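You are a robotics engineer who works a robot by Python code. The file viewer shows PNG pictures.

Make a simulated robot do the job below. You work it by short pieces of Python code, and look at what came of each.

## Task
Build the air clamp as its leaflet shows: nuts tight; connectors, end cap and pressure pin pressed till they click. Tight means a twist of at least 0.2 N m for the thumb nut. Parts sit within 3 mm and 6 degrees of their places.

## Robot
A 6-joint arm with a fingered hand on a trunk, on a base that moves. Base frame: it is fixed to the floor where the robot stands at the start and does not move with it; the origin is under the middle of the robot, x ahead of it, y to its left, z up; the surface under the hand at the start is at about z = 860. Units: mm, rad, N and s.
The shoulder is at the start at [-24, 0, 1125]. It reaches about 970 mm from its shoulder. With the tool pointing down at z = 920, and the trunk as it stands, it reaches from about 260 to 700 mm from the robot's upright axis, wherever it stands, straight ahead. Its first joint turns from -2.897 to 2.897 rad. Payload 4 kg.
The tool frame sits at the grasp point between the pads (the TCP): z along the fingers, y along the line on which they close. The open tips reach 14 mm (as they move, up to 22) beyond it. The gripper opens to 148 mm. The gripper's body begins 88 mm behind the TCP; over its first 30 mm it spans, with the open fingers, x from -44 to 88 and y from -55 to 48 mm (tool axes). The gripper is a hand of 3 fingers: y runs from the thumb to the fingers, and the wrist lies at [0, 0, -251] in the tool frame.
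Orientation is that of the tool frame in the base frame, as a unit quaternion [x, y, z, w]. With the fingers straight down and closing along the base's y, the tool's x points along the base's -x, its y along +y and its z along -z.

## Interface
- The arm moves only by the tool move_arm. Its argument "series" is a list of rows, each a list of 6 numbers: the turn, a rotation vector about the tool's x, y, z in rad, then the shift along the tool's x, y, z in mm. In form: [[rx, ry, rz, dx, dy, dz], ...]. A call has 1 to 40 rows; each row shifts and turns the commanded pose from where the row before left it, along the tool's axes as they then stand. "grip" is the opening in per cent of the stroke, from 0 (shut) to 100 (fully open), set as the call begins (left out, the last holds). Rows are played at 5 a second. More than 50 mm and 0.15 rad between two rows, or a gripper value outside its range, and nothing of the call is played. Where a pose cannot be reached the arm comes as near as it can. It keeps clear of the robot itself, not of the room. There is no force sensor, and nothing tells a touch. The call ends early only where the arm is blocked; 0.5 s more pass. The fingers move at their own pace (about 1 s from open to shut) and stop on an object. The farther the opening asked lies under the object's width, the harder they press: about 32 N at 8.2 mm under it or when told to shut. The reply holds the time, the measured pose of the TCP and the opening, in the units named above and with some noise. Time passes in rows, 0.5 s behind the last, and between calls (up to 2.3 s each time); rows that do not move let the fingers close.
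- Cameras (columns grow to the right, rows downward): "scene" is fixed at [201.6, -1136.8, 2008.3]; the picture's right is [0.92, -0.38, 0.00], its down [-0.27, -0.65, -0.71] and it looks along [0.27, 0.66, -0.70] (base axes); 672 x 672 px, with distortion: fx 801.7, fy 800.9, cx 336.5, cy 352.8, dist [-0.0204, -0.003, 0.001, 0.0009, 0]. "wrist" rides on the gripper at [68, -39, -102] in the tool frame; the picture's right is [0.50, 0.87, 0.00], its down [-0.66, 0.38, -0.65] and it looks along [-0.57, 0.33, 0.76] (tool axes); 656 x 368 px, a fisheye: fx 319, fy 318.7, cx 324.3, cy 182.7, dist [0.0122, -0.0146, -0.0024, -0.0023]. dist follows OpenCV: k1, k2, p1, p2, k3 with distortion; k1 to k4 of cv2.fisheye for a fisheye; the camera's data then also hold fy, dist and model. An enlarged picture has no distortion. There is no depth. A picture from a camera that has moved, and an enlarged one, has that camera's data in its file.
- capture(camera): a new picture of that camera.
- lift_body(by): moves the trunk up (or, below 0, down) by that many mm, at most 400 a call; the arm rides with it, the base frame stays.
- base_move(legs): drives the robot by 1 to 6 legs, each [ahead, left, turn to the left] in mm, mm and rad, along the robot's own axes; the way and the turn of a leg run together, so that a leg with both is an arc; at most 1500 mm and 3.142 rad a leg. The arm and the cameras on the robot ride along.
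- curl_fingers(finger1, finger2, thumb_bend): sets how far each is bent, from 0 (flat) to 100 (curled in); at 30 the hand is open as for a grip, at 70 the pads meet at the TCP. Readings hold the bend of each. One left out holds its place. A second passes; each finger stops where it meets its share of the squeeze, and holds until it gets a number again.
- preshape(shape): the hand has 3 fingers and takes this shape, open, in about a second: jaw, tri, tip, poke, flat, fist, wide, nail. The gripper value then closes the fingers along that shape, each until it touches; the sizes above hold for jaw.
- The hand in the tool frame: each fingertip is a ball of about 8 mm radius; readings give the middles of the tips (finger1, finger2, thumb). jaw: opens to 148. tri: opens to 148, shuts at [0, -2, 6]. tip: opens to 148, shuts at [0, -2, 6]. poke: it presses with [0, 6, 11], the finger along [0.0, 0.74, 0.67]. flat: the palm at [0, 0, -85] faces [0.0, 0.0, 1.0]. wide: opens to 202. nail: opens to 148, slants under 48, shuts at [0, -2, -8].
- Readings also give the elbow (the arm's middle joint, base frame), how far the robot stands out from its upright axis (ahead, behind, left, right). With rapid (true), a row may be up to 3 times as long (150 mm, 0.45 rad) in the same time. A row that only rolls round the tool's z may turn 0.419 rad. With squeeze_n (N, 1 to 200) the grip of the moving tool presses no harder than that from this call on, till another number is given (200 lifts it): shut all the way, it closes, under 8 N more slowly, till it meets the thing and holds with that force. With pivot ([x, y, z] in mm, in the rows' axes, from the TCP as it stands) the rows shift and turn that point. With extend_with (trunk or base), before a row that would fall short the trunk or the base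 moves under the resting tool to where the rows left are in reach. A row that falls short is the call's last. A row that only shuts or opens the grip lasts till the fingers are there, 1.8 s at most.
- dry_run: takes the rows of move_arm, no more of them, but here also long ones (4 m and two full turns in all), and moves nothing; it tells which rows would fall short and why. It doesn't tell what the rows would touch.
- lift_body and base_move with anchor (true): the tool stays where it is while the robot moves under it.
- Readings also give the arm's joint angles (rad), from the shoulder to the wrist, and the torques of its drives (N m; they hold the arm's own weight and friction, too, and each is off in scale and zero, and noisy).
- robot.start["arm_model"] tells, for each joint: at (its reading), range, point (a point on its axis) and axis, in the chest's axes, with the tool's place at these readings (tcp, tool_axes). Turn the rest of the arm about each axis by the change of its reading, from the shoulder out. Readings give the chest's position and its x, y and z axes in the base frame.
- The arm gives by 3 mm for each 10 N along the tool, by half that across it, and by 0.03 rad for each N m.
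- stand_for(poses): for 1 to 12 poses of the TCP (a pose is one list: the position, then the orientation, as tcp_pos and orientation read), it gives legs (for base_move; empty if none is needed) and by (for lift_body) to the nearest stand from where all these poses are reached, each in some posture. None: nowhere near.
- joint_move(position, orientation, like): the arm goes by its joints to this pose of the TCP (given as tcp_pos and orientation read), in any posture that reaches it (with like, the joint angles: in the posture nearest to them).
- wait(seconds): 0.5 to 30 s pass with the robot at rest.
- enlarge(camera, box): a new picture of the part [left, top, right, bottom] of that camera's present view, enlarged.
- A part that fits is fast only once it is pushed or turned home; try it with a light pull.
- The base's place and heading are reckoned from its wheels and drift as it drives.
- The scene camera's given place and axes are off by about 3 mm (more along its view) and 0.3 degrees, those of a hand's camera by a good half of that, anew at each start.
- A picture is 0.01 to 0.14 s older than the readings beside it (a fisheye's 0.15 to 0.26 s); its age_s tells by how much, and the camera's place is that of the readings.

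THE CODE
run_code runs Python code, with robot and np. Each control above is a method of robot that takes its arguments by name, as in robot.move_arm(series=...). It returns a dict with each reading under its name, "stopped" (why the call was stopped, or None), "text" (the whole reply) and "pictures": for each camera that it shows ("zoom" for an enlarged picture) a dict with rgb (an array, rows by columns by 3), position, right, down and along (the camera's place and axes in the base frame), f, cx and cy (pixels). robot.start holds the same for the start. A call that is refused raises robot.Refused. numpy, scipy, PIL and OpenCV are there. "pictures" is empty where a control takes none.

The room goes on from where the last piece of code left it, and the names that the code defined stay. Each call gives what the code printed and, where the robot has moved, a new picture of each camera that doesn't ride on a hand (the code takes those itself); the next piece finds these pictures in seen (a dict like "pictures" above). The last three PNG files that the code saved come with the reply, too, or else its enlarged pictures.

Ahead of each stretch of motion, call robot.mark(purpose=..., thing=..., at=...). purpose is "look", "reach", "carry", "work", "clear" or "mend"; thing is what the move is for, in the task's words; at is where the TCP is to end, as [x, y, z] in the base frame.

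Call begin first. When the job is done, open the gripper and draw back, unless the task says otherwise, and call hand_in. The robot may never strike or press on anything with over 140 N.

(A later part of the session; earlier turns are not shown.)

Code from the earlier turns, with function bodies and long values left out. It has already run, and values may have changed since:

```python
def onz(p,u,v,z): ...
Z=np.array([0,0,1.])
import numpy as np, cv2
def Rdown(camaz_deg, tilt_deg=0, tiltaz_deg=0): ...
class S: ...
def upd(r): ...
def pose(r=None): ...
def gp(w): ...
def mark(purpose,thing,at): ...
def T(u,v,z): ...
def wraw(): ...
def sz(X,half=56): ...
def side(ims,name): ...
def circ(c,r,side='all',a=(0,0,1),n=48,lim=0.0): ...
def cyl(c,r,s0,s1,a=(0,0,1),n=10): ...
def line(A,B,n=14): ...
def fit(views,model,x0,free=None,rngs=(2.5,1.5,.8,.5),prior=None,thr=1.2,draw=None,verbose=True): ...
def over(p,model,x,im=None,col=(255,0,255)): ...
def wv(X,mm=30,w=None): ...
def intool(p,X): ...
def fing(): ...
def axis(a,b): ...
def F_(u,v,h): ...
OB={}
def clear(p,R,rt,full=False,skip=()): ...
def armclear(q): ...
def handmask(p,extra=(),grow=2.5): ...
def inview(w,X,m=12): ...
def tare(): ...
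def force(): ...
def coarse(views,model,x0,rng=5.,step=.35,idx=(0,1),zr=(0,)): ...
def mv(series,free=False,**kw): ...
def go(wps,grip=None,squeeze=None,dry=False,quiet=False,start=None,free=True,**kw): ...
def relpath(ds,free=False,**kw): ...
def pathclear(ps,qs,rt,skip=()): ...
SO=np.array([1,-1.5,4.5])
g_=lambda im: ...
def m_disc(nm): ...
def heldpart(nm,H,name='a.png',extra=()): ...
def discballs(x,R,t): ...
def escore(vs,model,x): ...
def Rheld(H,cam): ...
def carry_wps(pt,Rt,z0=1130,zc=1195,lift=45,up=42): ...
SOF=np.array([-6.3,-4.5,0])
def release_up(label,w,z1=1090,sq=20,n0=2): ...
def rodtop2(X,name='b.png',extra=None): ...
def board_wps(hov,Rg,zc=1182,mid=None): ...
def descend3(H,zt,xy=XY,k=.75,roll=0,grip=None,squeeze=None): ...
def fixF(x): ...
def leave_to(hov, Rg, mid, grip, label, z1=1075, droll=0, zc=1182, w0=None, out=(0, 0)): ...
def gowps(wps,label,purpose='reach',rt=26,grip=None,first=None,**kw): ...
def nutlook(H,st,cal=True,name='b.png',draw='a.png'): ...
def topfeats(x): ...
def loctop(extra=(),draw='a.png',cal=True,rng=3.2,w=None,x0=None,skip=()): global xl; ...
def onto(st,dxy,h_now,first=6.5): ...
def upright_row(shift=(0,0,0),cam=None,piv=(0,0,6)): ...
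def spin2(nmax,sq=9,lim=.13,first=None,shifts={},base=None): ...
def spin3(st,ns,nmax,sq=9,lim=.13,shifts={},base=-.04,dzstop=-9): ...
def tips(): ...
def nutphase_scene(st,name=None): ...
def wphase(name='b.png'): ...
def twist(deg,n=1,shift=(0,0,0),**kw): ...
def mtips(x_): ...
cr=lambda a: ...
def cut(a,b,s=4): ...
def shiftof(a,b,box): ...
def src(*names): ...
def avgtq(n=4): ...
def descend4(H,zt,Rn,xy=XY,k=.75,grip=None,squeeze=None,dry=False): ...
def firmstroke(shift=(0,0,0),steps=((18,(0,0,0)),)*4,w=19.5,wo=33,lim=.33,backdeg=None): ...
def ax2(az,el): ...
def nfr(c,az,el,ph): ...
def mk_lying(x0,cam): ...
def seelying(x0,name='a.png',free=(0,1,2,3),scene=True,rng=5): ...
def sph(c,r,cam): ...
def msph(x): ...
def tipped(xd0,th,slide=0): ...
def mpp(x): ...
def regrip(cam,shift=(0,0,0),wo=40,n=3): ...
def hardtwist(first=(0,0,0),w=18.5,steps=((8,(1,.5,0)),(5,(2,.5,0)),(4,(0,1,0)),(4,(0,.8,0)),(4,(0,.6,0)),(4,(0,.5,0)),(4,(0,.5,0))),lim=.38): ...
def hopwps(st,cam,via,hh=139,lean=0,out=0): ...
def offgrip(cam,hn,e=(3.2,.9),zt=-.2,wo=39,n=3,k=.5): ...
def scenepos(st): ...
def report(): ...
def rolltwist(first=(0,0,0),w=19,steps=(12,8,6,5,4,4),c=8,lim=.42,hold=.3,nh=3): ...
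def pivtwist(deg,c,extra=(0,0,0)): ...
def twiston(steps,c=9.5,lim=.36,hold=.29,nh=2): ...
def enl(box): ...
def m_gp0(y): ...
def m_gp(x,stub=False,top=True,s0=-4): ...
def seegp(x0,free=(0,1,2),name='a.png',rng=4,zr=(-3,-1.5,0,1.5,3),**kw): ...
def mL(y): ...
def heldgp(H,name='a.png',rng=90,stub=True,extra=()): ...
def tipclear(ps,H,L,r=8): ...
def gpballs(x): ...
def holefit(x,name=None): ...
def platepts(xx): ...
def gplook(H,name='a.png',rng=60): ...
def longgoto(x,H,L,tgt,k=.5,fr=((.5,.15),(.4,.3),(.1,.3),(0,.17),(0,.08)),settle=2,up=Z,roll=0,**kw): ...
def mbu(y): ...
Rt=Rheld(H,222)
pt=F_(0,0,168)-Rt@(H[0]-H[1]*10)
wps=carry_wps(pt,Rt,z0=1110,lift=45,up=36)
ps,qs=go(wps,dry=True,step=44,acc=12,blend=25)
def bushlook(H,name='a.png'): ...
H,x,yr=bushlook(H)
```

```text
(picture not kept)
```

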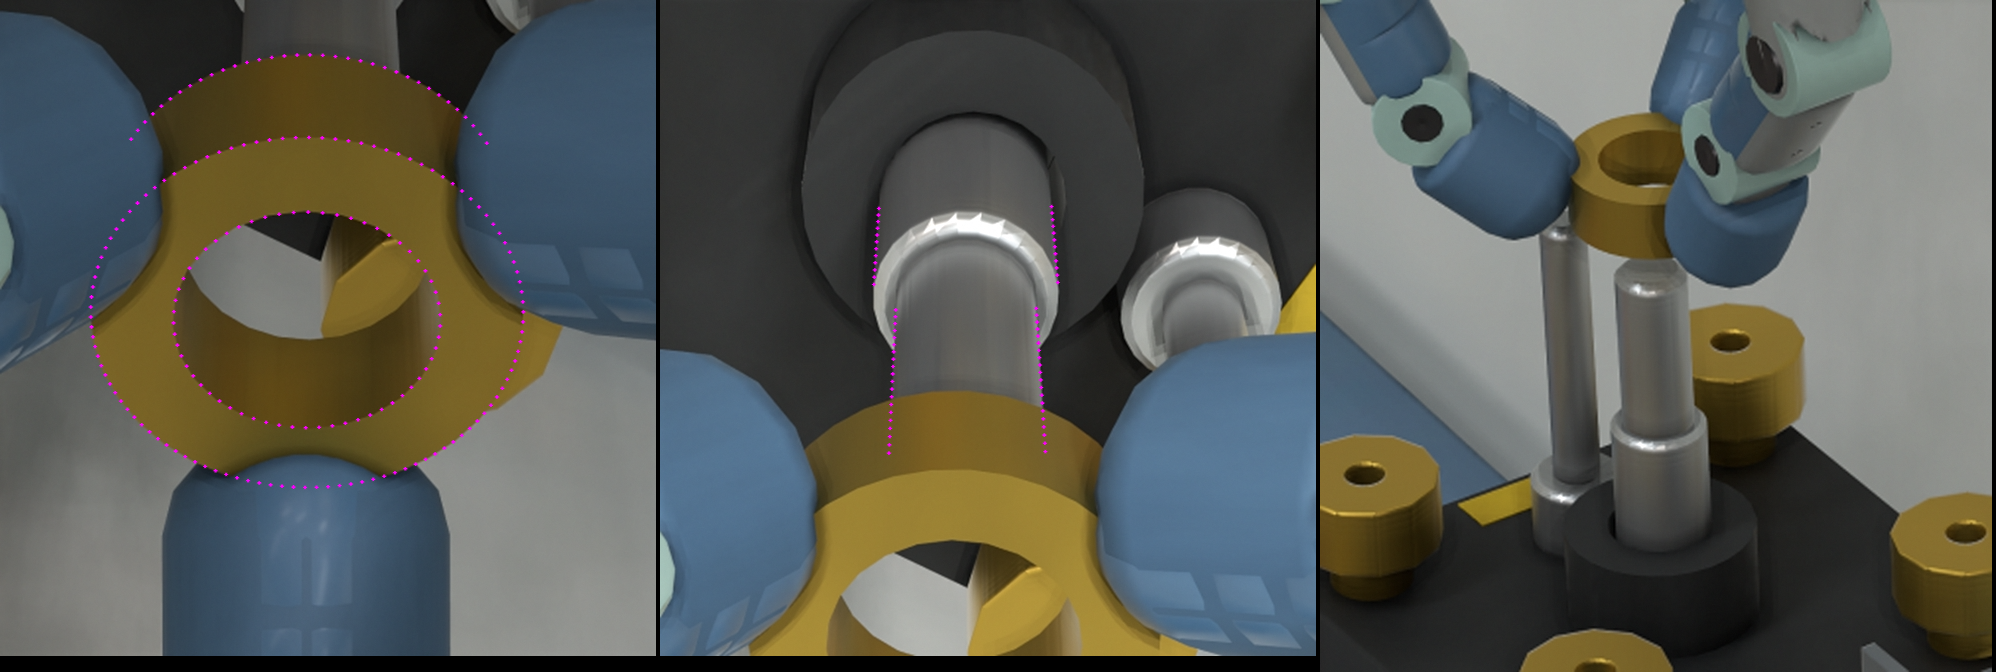

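```python
tare();mark('carry','brass bush',S.cmd[0]-Z*34)
relpath([np.r_[-.6,.3,-4],np.r_[-.3,.2,-7],-Z*9,-Z*8,-Z*4.5,-Z*1.5,Z*0,Z*0]);force()
H,x,yr=bushlook(H);print((pose()[0]-S.cmd[0]).round(1))
xt=rodtop2(np.r_[yr[:2],yr[2]-93.5+158]);print('rod top',xt.round(2),'bush off rod top',(x[:2]-xt[:2]).round(2))
```

```text
at [704.7, 376.2, 1042.9] w 25.3 t 987.3
force on hand [0.  0.4 0.6] moment [-0.08 -0.   -0.05]
fit [705.55, 377.18, 1035.67, -4.39, -11.64] sd [0.01, 0.01, 0.03, 0.87, 0.84] n 108 / 205 inl 108 med 0.016
in tool [-0.91  0.73  7.25] [-0.01, -0.003, -1.0] t 987.3
fit [705.54, 377.86, 893.11, 12.2, 0.0, 0.0, -0.2, 0.51, 0.76, -0.01, -6.43, -6.86] sd [0.03, 0.1, 0.1, 0.02, 0.05, 0.1, 0.09, 0.02, 0.83, 0.75] n 84 / 312 inl 83 med 0.018
[('r1', 14), ('r1lo', 1), ('r3', 9), ('r4', 8), ('boss', 42)]
rod off boss [0. 0.] bush bottom h 132.1 off rod [ 0.35 -1.01] tilt [ -4. -12.]
[-0.2  2.  -1.9]
fit [705.25, 377.56, 1051.57] sd [0.03, 0.03] n 16 / 20 inl 15 med 0.033
rod top [ 705.25  377.56 1051.57] bush off rod top [ 0.3  -0.37]
at 987 s; pictures: scene, a.png, b.png, n.png
```

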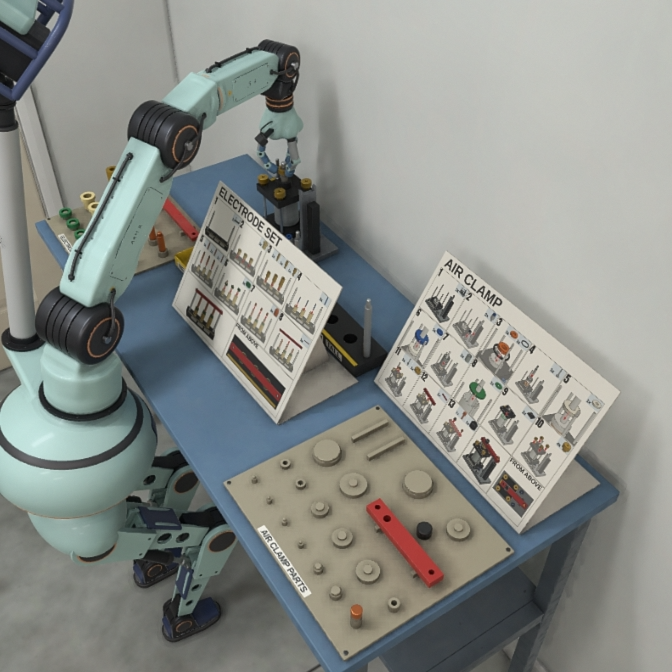

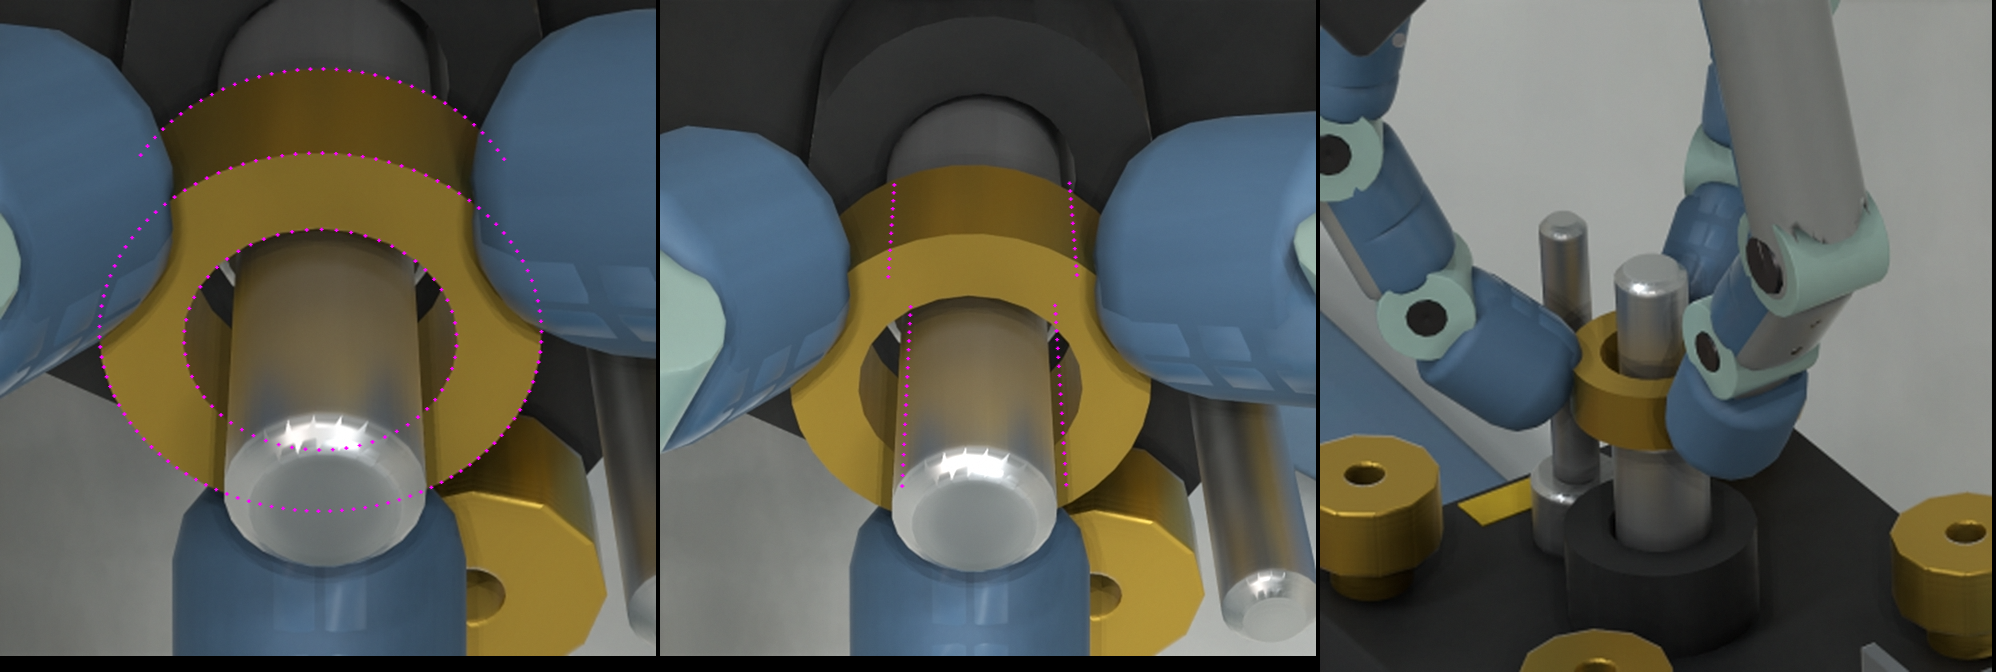

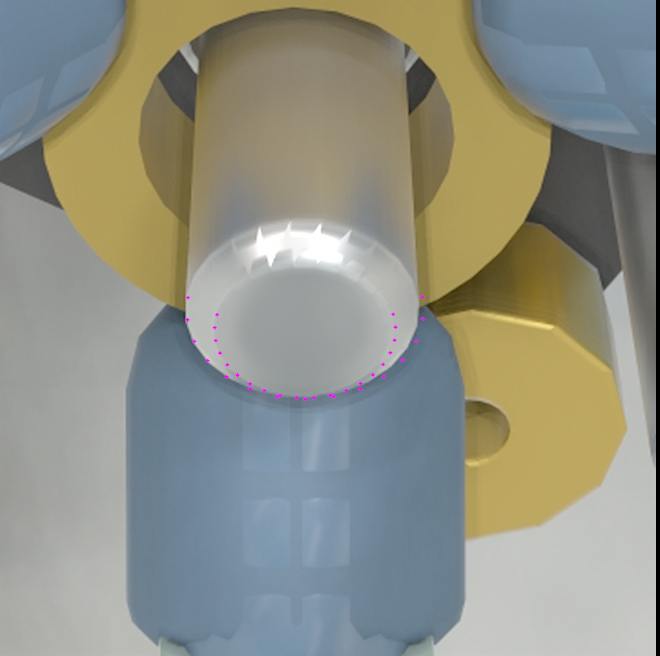

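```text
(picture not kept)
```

```python
tare();mark('carry','brass bush',S.cmd[0]-Z*23)
relpath([np.r_[-.2,.2,-2],-Z*3,-Z*3,Z*0]);F=force()
if abs(F[2])<2.5:
    relpath([-Z*4,-Z*5,-Z*3.5,-Z*2,Z*0,Z*0]);force()
H,x,yr=bushlook(H);print((pose()[0]-S.cmd[0]).round(1))
```

```text
at [705.4, 376.1, 1034.9] w 25.3 t 988.2
force on hand [0.5 0.  0.2] moment [0.1  0.15 0.07]
at [705.7, 376.2, 1021.1] w 24.8 t 989.5
force on hand [-0.2  1.2 -0.6] moment [-0.05 -0.09 -0.04]
fit [706.6, 377.02, 1013.86, -3.69, -27.55] sd [0.02, 0.01, 0.03, 0.88, 0.88] n 109 / 205 inl 107 med 0.016
in tool [-0.94  0.56  7.26] [-0.006, -0.019, -1.0] t 989.5
fit [705.89, 377.85, 894.01, 12.21, 0.0, 0.0, 0.22, 0.4, 0.77, -0.1, -9.41, 1.65] sd [0.02, 0.07, 0.08, 0.01, 0.04, 0.07, 0.07, 0.03, 2.15, 2.47] n 61 / 312 inl 59 med 0.012
[('r1', 14), ('r1lo', 3), ('r3', 13), ('r4', 2), ('boss', 19)]
rod off boss [0. 0.] bush bottom h 109.4 off rod [ 0.62 -0.99] tilt [ -4. -28.]
[ 1.   1.8 -1.2]
at 990 s; pictures: scene, n.png, a.png
```

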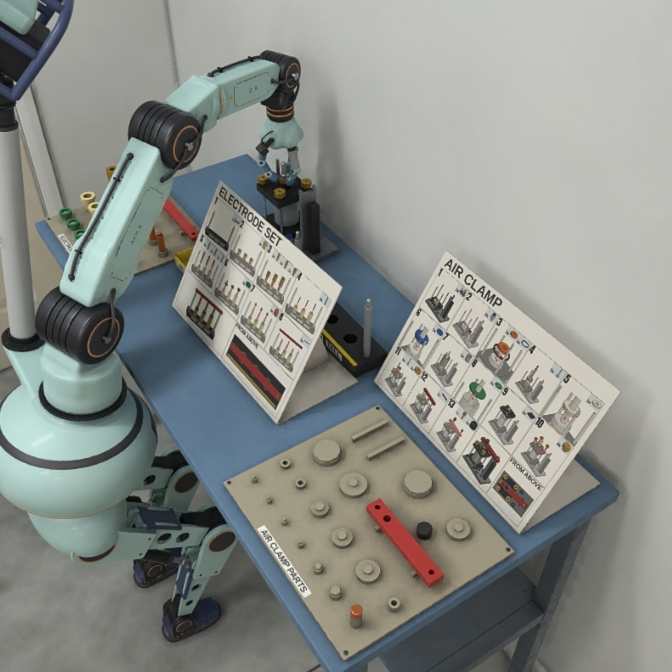

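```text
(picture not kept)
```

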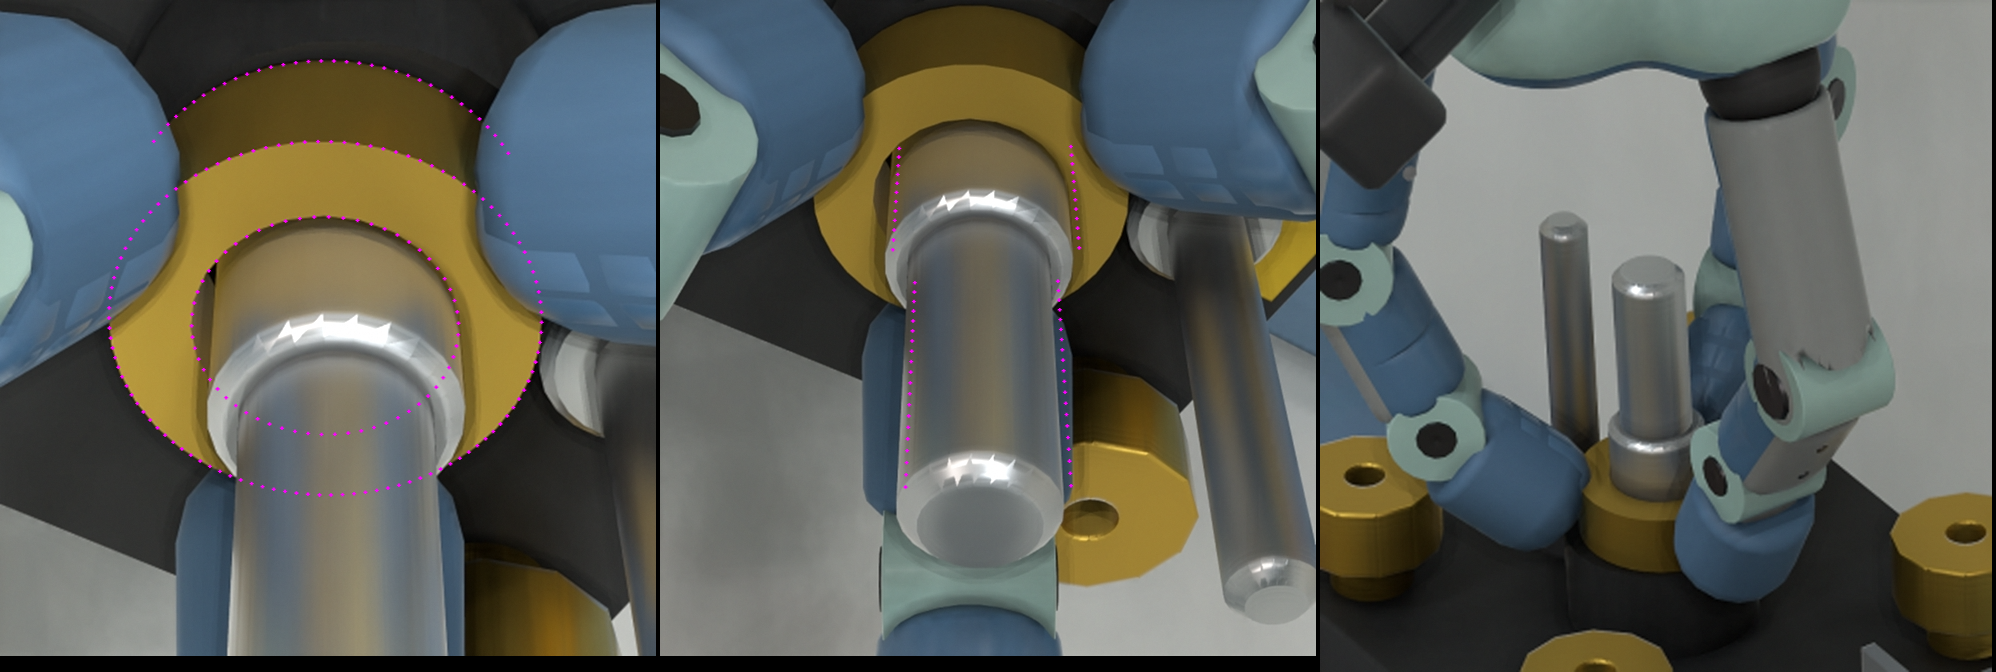

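```python
r=release_up('brass bush',35,1082,sq=9)
OB['bush']=np.array([[8*np.cos(t),8*np.sin(t),115,6] for t in np.arange(0,6.28,.3)])
side([sz(F_(0,-30,125)-SO+SOF,40),sz(np.array([575,-525,885])-SO,62)],'a.png')
side([sz(np.array([563,-465,888])-SO,22),sz(np.array([586,-585,888])-SO,22)],'b.png')
```

```text
at 992 s; pictures: scene, a.png, b.png
```

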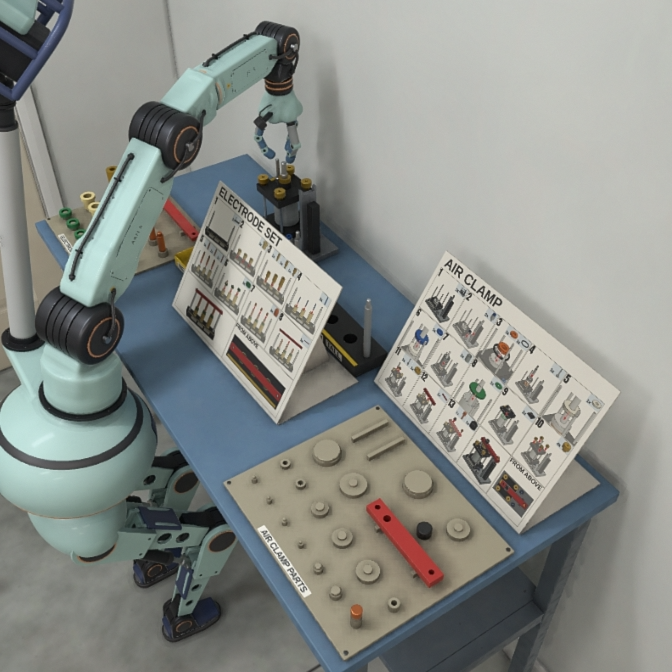

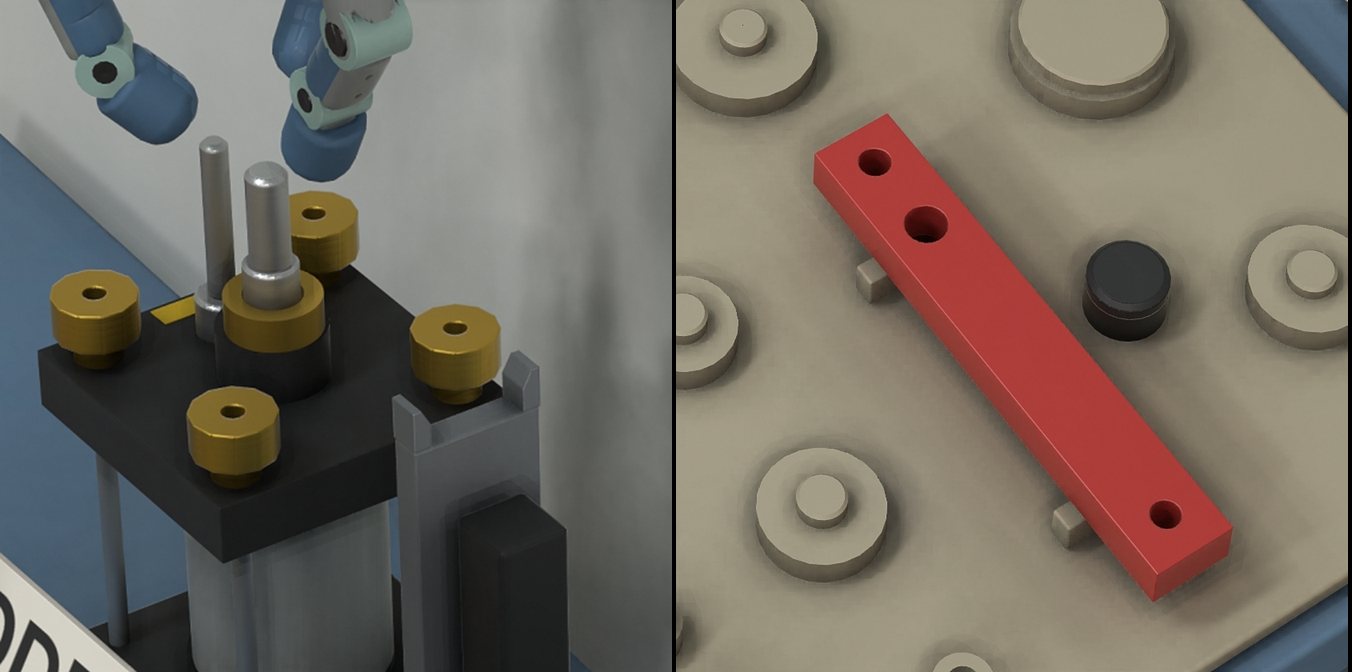

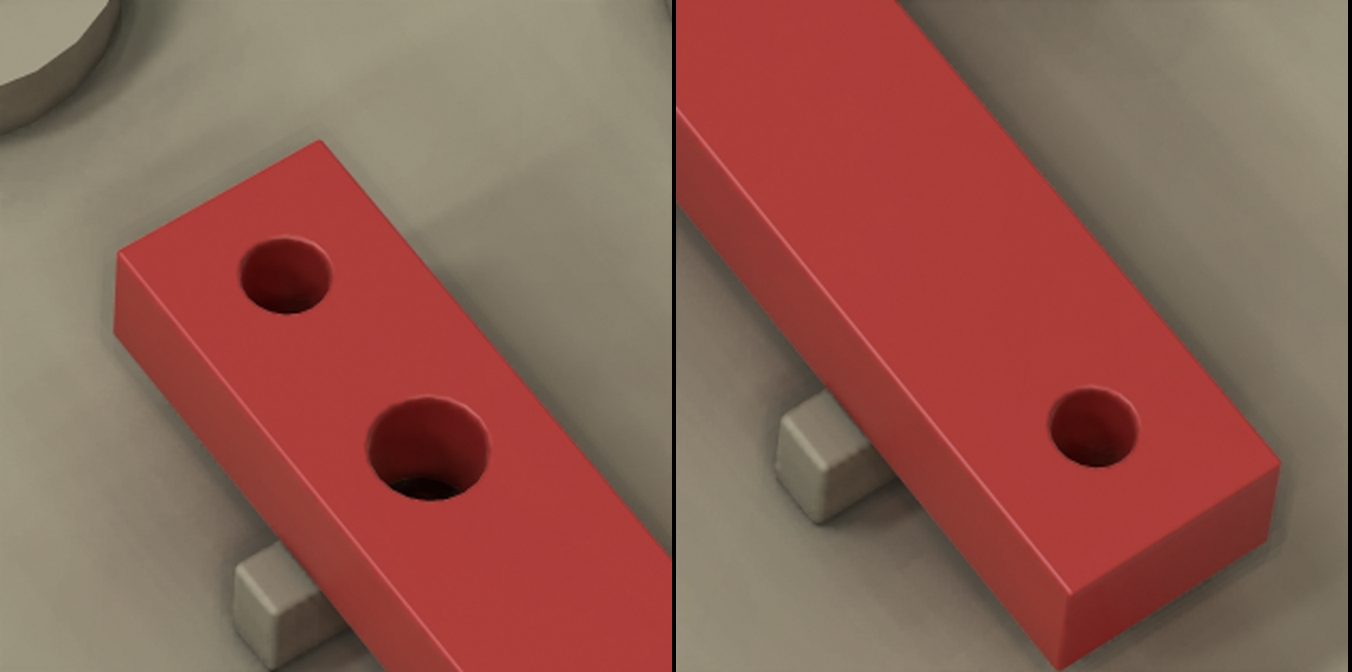

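```python
LV=dict(W=28,t=14,e1=39,e2=131,ps=26.7,pf=116,r1=4.9,r2=6.6,r3=4.6)
def lvF(x):
    return fixF(np.r_[x[:3],x[3],x[4],x[5]])
def m_lv(x,cam,D=None,parts='all'):
    D=D or LV;G,a=lvF(x);w,t=D['W']/2,D['t'];o=[];c=cam-x[:3];eu=G(1,0)-G(0,0);ev=G(0,1)-G(0,0)
    o+=[circ(G(0,D['ps']),D['r1'],'all',a,n=28),circ(G(0,0),D['r2'],'all',a,n=36),circ(G(0,-D['pf']),D['r3'],'all',a,n=28)]
    for s in (1,-1):
        if s*(c@eu)>w+3: o+=[line(G(s*w,D['e1']-3,-t),G(s*w,-D['e2']+3,-t),50)]
        else: o+=[line(G(s*w,D['e1']-3,-.2),G(s*w,-D['e2']+3,-.2),50)]
    for v,s in ((D['e1'],1),(-D['e2'],-1)):
        h=-t if s*(c@ev-v)>3 else -.2;o+=[line(G(-w+2,v,h),G(w-2,v,h),14)]
    return o
ims=[sz(np.array([563,-465,888])-SO,26),sz(np.array([586,-585,888])-SO,26),sz(np.array([575,-525,885])-SO,26)];cam_=ims[0]['position']
KEYS=['W','t','e1','e2','pf','r1','r2','r3']
def m0(y):
    D=dict(LV);D.update(zip(KEYS,y[6:]));G,a=lvF(y)
    return m_lv(y[:6],cam_,D)+[line(G(-D['W']/2+.2,D['e1']-3,-.2),G(-D['W']/2+.2,-D['e2']+3,-.2),50)]
y0=np.r_[np.array([566,-480,890.2])-SO,10.7,0,0,[LV[k] for k in KEYS]]
y1=coarse(ims,lambda y:m0(y)[:2],y0,rng=5,step=.3);y=fit(ims,m0,y1,free=[0,1,3]+list(range(6,14)),rngs=(2.5,1.5,.8,.5))
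print(y[:3]+SO,y[3],dict(zip(KEYS,y[6:].round(2))))
side([over(i_,m0,y) for i_ in ims[:2]],'a.png')
for nm,i_,px in (('riser1',ims[0],None),):pass
YL=y.copy()
```

```text
fit [564.8, -478.61, 885.7, 10.75, 0.0, 0.0, 27.85, 15.57, 39.83, 132.07, 118.1, 4.96, 6.62, 4.53] sd [0.0, 0.01, 0.0, 0.0, 0.01, 0.01, 0.01, 0.01, 0.01, 0.01, 0.01] n 373 / 810 inl 369 med 0.018
[ 565.8  -480.11  890.2 ] 10.754137740835441 {'W': np.float64(27.85), 't': np.float64(15.57), 'e1': np.float64(39.83), 'e2': np.float64(132.07), 'pf': np.float64(118.1), 'r1': np.float64(4.96), 'r2': np.float64(6.62), 'r3': np.float64(4.53)}
at 992 s; pictures: a.png
```

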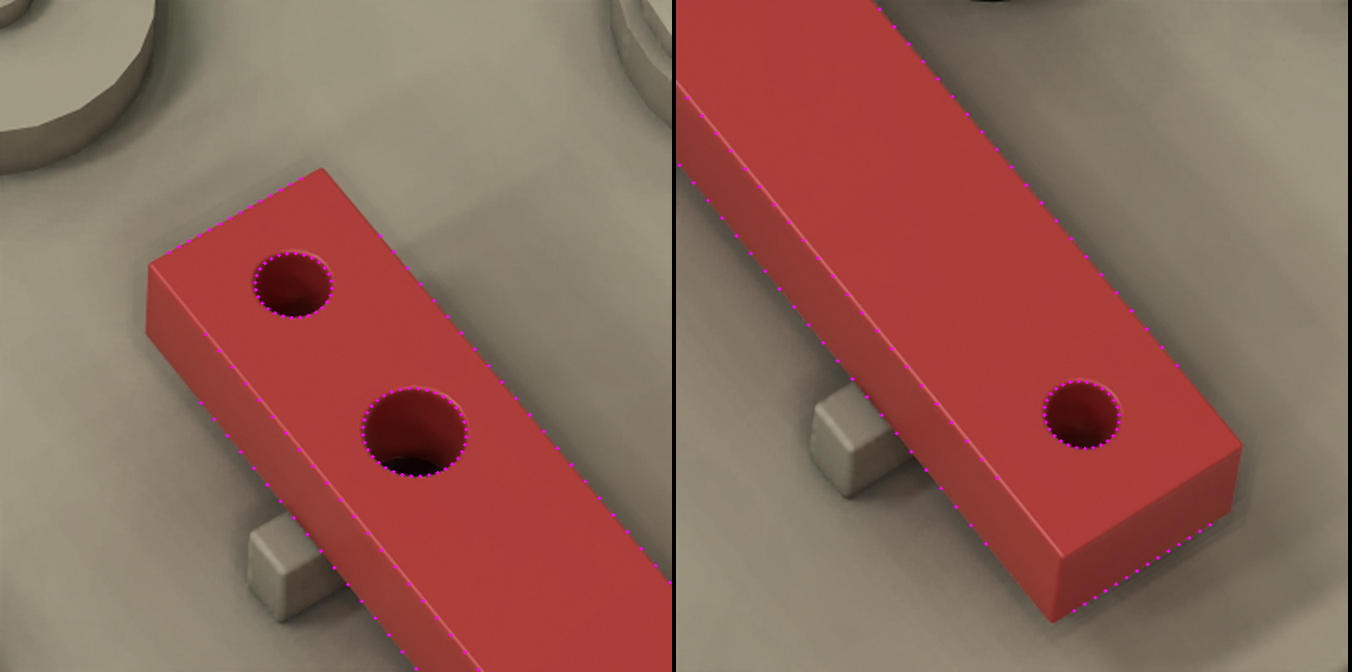

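```python
LV.update(W=28,t=15.8,e1=40,e2=132,pf=118,r1=5.0,r2=6.62,r3=4.55)
b0=np.array([*onz(ims[0],283,620,866.2-SO[2])][:2]);print('riser bottom corner',b0)
hs=np.arange(6,14,.1);hr=hs[np.argmin([np.linalg.norm(np.array(onz(ims[0],284,571,866.2-SO[2]+h))[:2]-b0) for h in hs])];print('riser height',hr)
y=YL.copy();y[2]=866.2+hr+15.8-SO[2];y=fit(ims,m0,coarse(ims,lambda y:m0(y)[:2],y,rng=3,step=.3),free=[0,1,3]+list(range(6,14)),rngs=(1.5,.8,.5))
XL=np.r_[y[:3]+SO,y[3],0,0];G,a=lvF(XL);eu=G(1,0)-G(0,0);ev=G(0,1)-G(0,0)
loc=lambda q:np.array([(q-G(0,0))@eu,(q-G(0,0))@ev]).round(1)
for im_,pts_ in ((ims[0],((249,536),(284,571))),(ims[1],((139,407),(172,443)))):
    print([loc(np.r_[np.array(onz(im_,*p,866.2+hr-SO[2]))[:2]+SO[:2],0]+[0,0,XL[2]]) for p in pts_])
imc=sz(np.array([618,-515,876])-SO,14)
mc=lambda y:[circ(np.r_[y[:2],866.2-SO[2]],y[2],'near',n=50,lim=.15),circ(np.r_[y[:2],y[3]],y[4],'all',n=50),circ(np.r_[y[:2],y[5]],y[2],'far',n=50,lim=.15)]
yc=coarse([imc],lambda y:mc(y)[:1],np.r_[617,-513.5,13,884-SO[2],10.5,882-SO[2]],rng=5,step=.3)
for i in (3,5):
    dz=np.arange(-6,6,.25);yc[i]+=dz[int(np.argmax([escore([imc],lambda y:[mc(y)[1 if i==3 else 2]],yc+np.eye(6)[i]*d) for d in dz]))]
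yc=fit([imc],mc,yc,rngs=(1,.6,.4));print('cap',yc[:2]+SO[:2],yc[2],yc[3]+SO[2],yc[4],yc[5]+SO[2],loc(np.r_[yc[:2]+SO[:2],XL[2]]))
side([g_(over(imc,mc,yc)),g_(imc['rgb'])],'a.png');print(XL)
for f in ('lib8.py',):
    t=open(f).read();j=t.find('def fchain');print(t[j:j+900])
```

```text
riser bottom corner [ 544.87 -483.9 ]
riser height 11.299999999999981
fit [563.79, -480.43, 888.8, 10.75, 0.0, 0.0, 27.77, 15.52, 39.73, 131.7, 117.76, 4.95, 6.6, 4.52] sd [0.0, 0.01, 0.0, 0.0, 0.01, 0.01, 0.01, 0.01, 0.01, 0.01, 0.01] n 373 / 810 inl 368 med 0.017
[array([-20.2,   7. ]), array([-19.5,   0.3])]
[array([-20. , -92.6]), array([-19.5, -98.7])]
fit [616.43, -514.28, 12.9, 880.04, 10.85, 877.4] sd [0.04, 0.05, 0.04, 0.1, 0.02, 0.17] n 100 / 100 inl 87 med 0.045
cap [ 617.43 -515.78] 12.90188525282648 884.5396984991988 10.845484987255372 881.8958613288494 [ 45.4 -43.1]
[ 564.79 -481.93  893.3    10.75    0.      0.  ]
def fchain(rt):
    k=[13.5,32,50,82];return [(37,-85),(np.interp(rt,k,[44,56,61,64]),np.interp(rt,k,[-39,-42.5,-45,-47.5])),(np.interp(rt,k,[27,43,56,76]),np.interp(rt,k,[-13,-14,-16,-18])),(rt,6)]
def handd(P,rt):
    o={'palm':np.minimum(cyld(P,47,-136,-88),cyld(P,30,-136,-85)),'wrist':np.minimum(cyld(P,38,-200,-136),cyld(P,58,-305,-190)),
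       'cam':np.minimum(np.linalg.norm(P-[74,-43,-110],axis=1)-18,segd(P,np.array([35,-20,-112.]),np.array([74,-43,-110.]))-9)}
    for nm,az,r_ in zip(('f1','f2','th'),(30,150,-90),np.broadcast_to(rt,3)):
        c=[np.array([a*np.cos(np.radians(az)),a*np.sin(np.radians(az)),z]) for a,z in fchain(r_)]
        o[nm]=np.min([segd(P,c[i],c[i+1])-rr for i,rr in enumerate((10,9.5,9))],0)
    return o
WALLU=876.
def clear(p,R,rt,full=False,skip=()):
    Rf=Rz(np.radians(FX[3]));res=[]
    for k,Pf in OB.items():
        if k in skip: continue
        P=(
at 992 s; pictures: a.png
```

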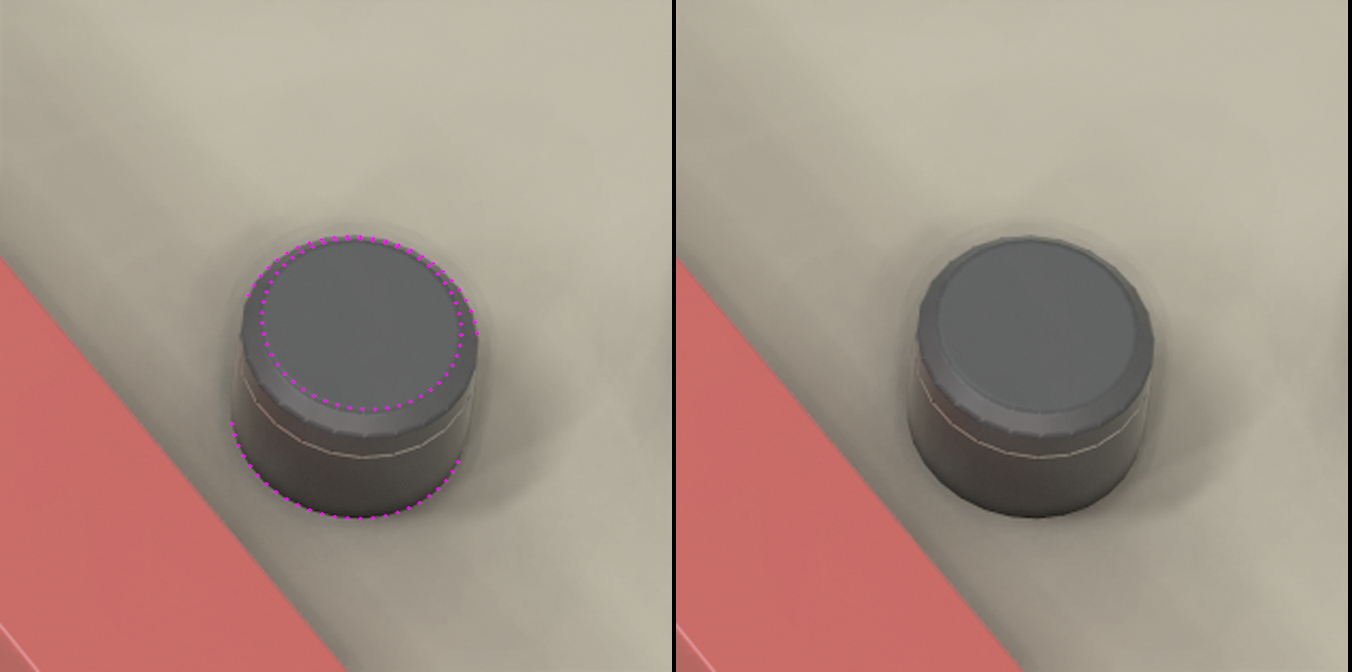

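```python
LV.update(W=27.9,t=15.7,e1=39.8,e2=131.8,pf=117.8,r1=4.97,r2=6.6,r3=4.53)
G,a=lvF(XL);Rg=Rdown(XL[3]+120);YC=-6.8;VG=-45
hov=G(0,VG,0)-Rg@np.array([-1.2,YC,31])
wps=board_wps(hov,Rg,mid=T(500,-560,1060))
ps,qs=go(wps,dry=True,blend=25);pathclear(ps,qs,40);print(min(armclear(q) for q in qs),len(ps))
gowps(wps,'red lever',rt=40,grip=gp(66),blend=25)
def seelv(x0,free=(0,1,2,3),name='a.png',rng=4,zr=(-3,-1.5,0,1.5,3),w=None,mask=True):
    w=w or wraw();G,a=lvF(x0);vs=[wv(G(0,v,-4),mm=m_,w=w) for v,m_ in ((14,30),(-45,30),(-112,30)) if inview(w,G(0,v,-4))]
    if mask: vs=[handmask(v,grow=1.5) for v in vs]
    cam=vs[0]['position'];m=lambda x:m_lv(x,cam)
    x1=coarse(vs,m,x0,rng=rng,step=.4,zr=zr);x=fit(vs,m,x1,free=free,rngs=(2,1.2,.8,.5,.3))
    G,a=lvF(x);p=vs[0];Rl_=np.c_[G(1,0)-G(0,0),G(0,1)-G(0,0),a];HL=(intool(p,x[:3]),p['Rt'].T@Rl_)
    print('mid in tool',intool(p,G(0,VG)).round(2),'ev',HL[1][:,1].round(3).tolist(),'up',HL[1][:,2].round(3).tolist(),'t',S.r['time'])
    if name: side([cv2.resize(over(v,m,x),(560,560)) for v in vs],name)
    return HL,vs,x
HL,vs,x=seelv(XL);print((pose()[0]-S.cmd[0]).round(1));fing()
```

```text
ik err 0.0 margins [1.67, 1.09, 0.48, 2.69, 0.36, 1.67] end [1.18, 0.96, 0.0, 0.67, 0.18, 1.44, -1.21] rows 26
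every row is in reach
min clear (32.5, 'gpin', 'f2') at row 0 of 26 | leaflet 44.2 at 10
44.2 27
ik err 0.0 margins [1.67, 1.09, 0.48, 2.69, 0.36, 1.67] end [1.18, 0.96, 0.0, 0.67, 0.18, 1.44, -1.21] rows 26
every row is in reach
min clear (32.5, 'gpin', 'f2') at row 0 of 26 | leaflet 44.2 at 10
at [ 573.9 -520.5  924.6] err [-5.7  3.2  0.3] rot err [1.0, 4.0, -1.0] cmd err [-0.2  0.2  0. ] w 66.6 t 997.6
fit [562.75, -482.85, 894.24, 10.31, 0.0, 0.0] sd [0.01, 0.02, 0.03, 0.01] n 220 / 660 inl 212 med 0.034
mid in tool [-5.91 -4.18 30.56] ev [1.0, 0.011, 0.003] up [0.003, -0.003, -1.0] t 998.1
[-5.6  2.8  0.5]
tips [[35.9, 19.6, 5.9], [-36.4, 20.8, 5.5], [0.5, -41.5, 5.3]] centre [-0.6 -0.1  5.6] r 41.4 w 66.6 [52.0, 52.0, 52.0]
at 998 s; pictures: scene, a.png
```

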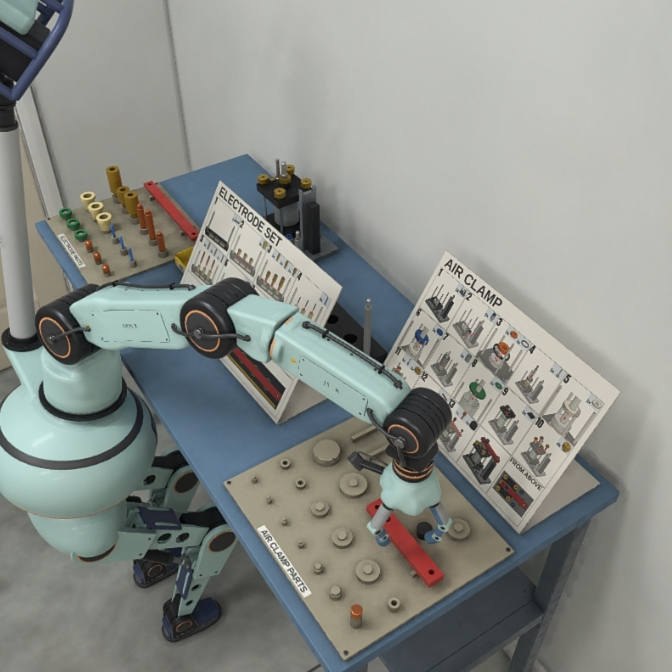

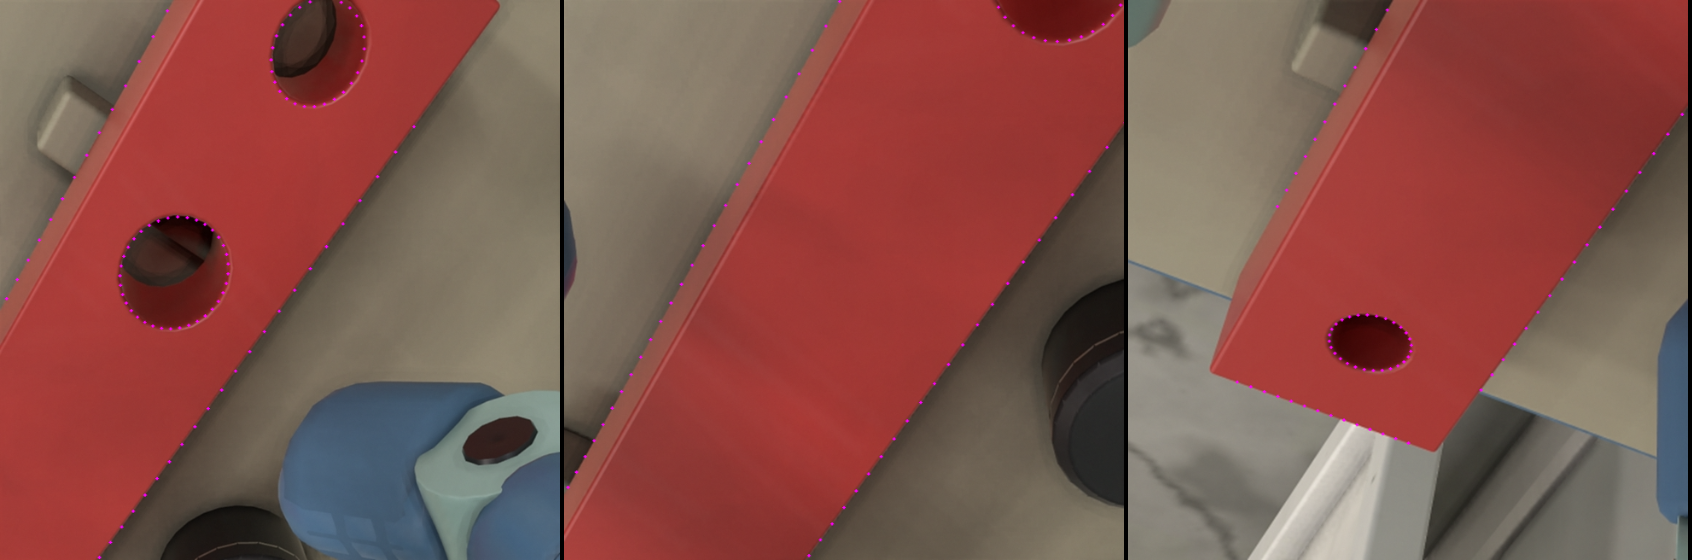

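```python
G,a=lvF(x);Hm=(intool(vs[0],G(0,VG)),None);tare()
mark('reach','red lever',G(7,VG,-2))
r=descend3(Hm,-1.8,xy=(-1.2,-7.8),roll=-.5,k=.65);force()
HL,vs,x=seelv(x);print((pose()[0]-S.cmd[0]).round(1))
```

```text
force on hand [0.3 0.1 0.5] moment [ 0.02  0.17 -0.02]
fit [563.99, -483.98, 891.85, 10.26, 0.0, 0.0] sd [0.01, 0.02, 0.02, 0.01] n 224 / 660 inl 214 med 0.039
mid in tool [-2.15 -8.01  0.06] ev [1.0, 0.003, 0.004] up [0.004, -0.003, -1.0] t 999.6
[-0.8  0.8 -0.4]
at 1000 s; pictures: scene, a.png
```

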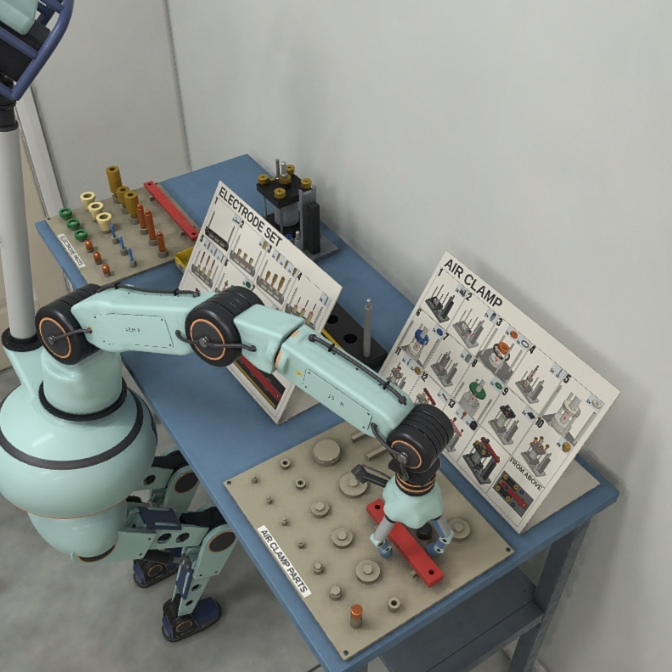

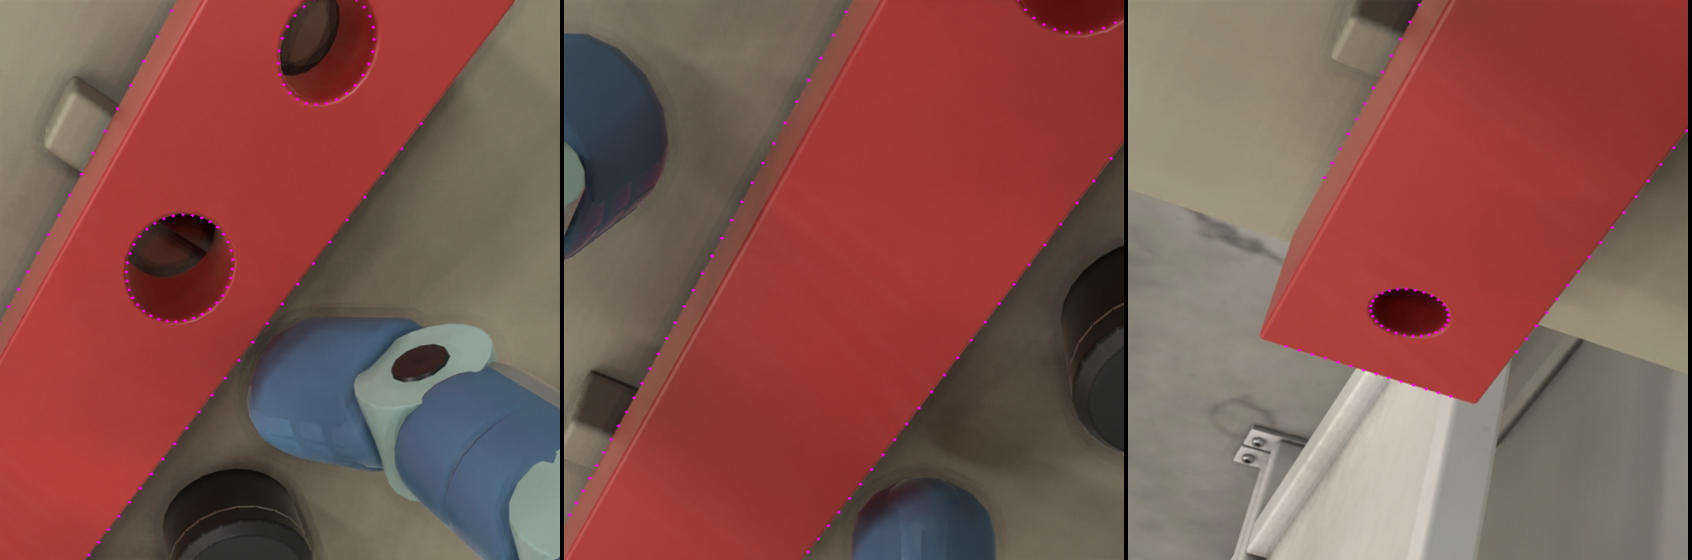

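```python
r=mv([[0,0,0,-.5,0,1.9]]+[[0]*6]*3,grip=gp(33),squeeze_n=14);force();fing()
HL,vs,x=seelv(x,free=range(6))
```

```text
force on hand [-0.5 -0.2 -0.3] moment [ 0.03 -0.07 -0.03]
tips [[13.8, 12.0, 1.7], [-14.2, 11.7, 1.6], [-0.6, -26.1, 4.7]] centre [-0.  -4.5  2.7] r 21.6 w 37.1 [66.0, 66.0, 59.0]
fit [564.53, -482.64, 895.33, 10.33, -48.88, -12.17] sd [0.05, 0.02, 0.12, 0.02, 1.96, 1.18] n 184 / 660 inl 179 med 0.050
mid in tool [-1.65 -7.03 -4.47] ev [1.0, 0.003, -0.001] up [-0.001, -0.053, -0.999] t 1000.9
at 1001 s; pictures: scene, a.png
```

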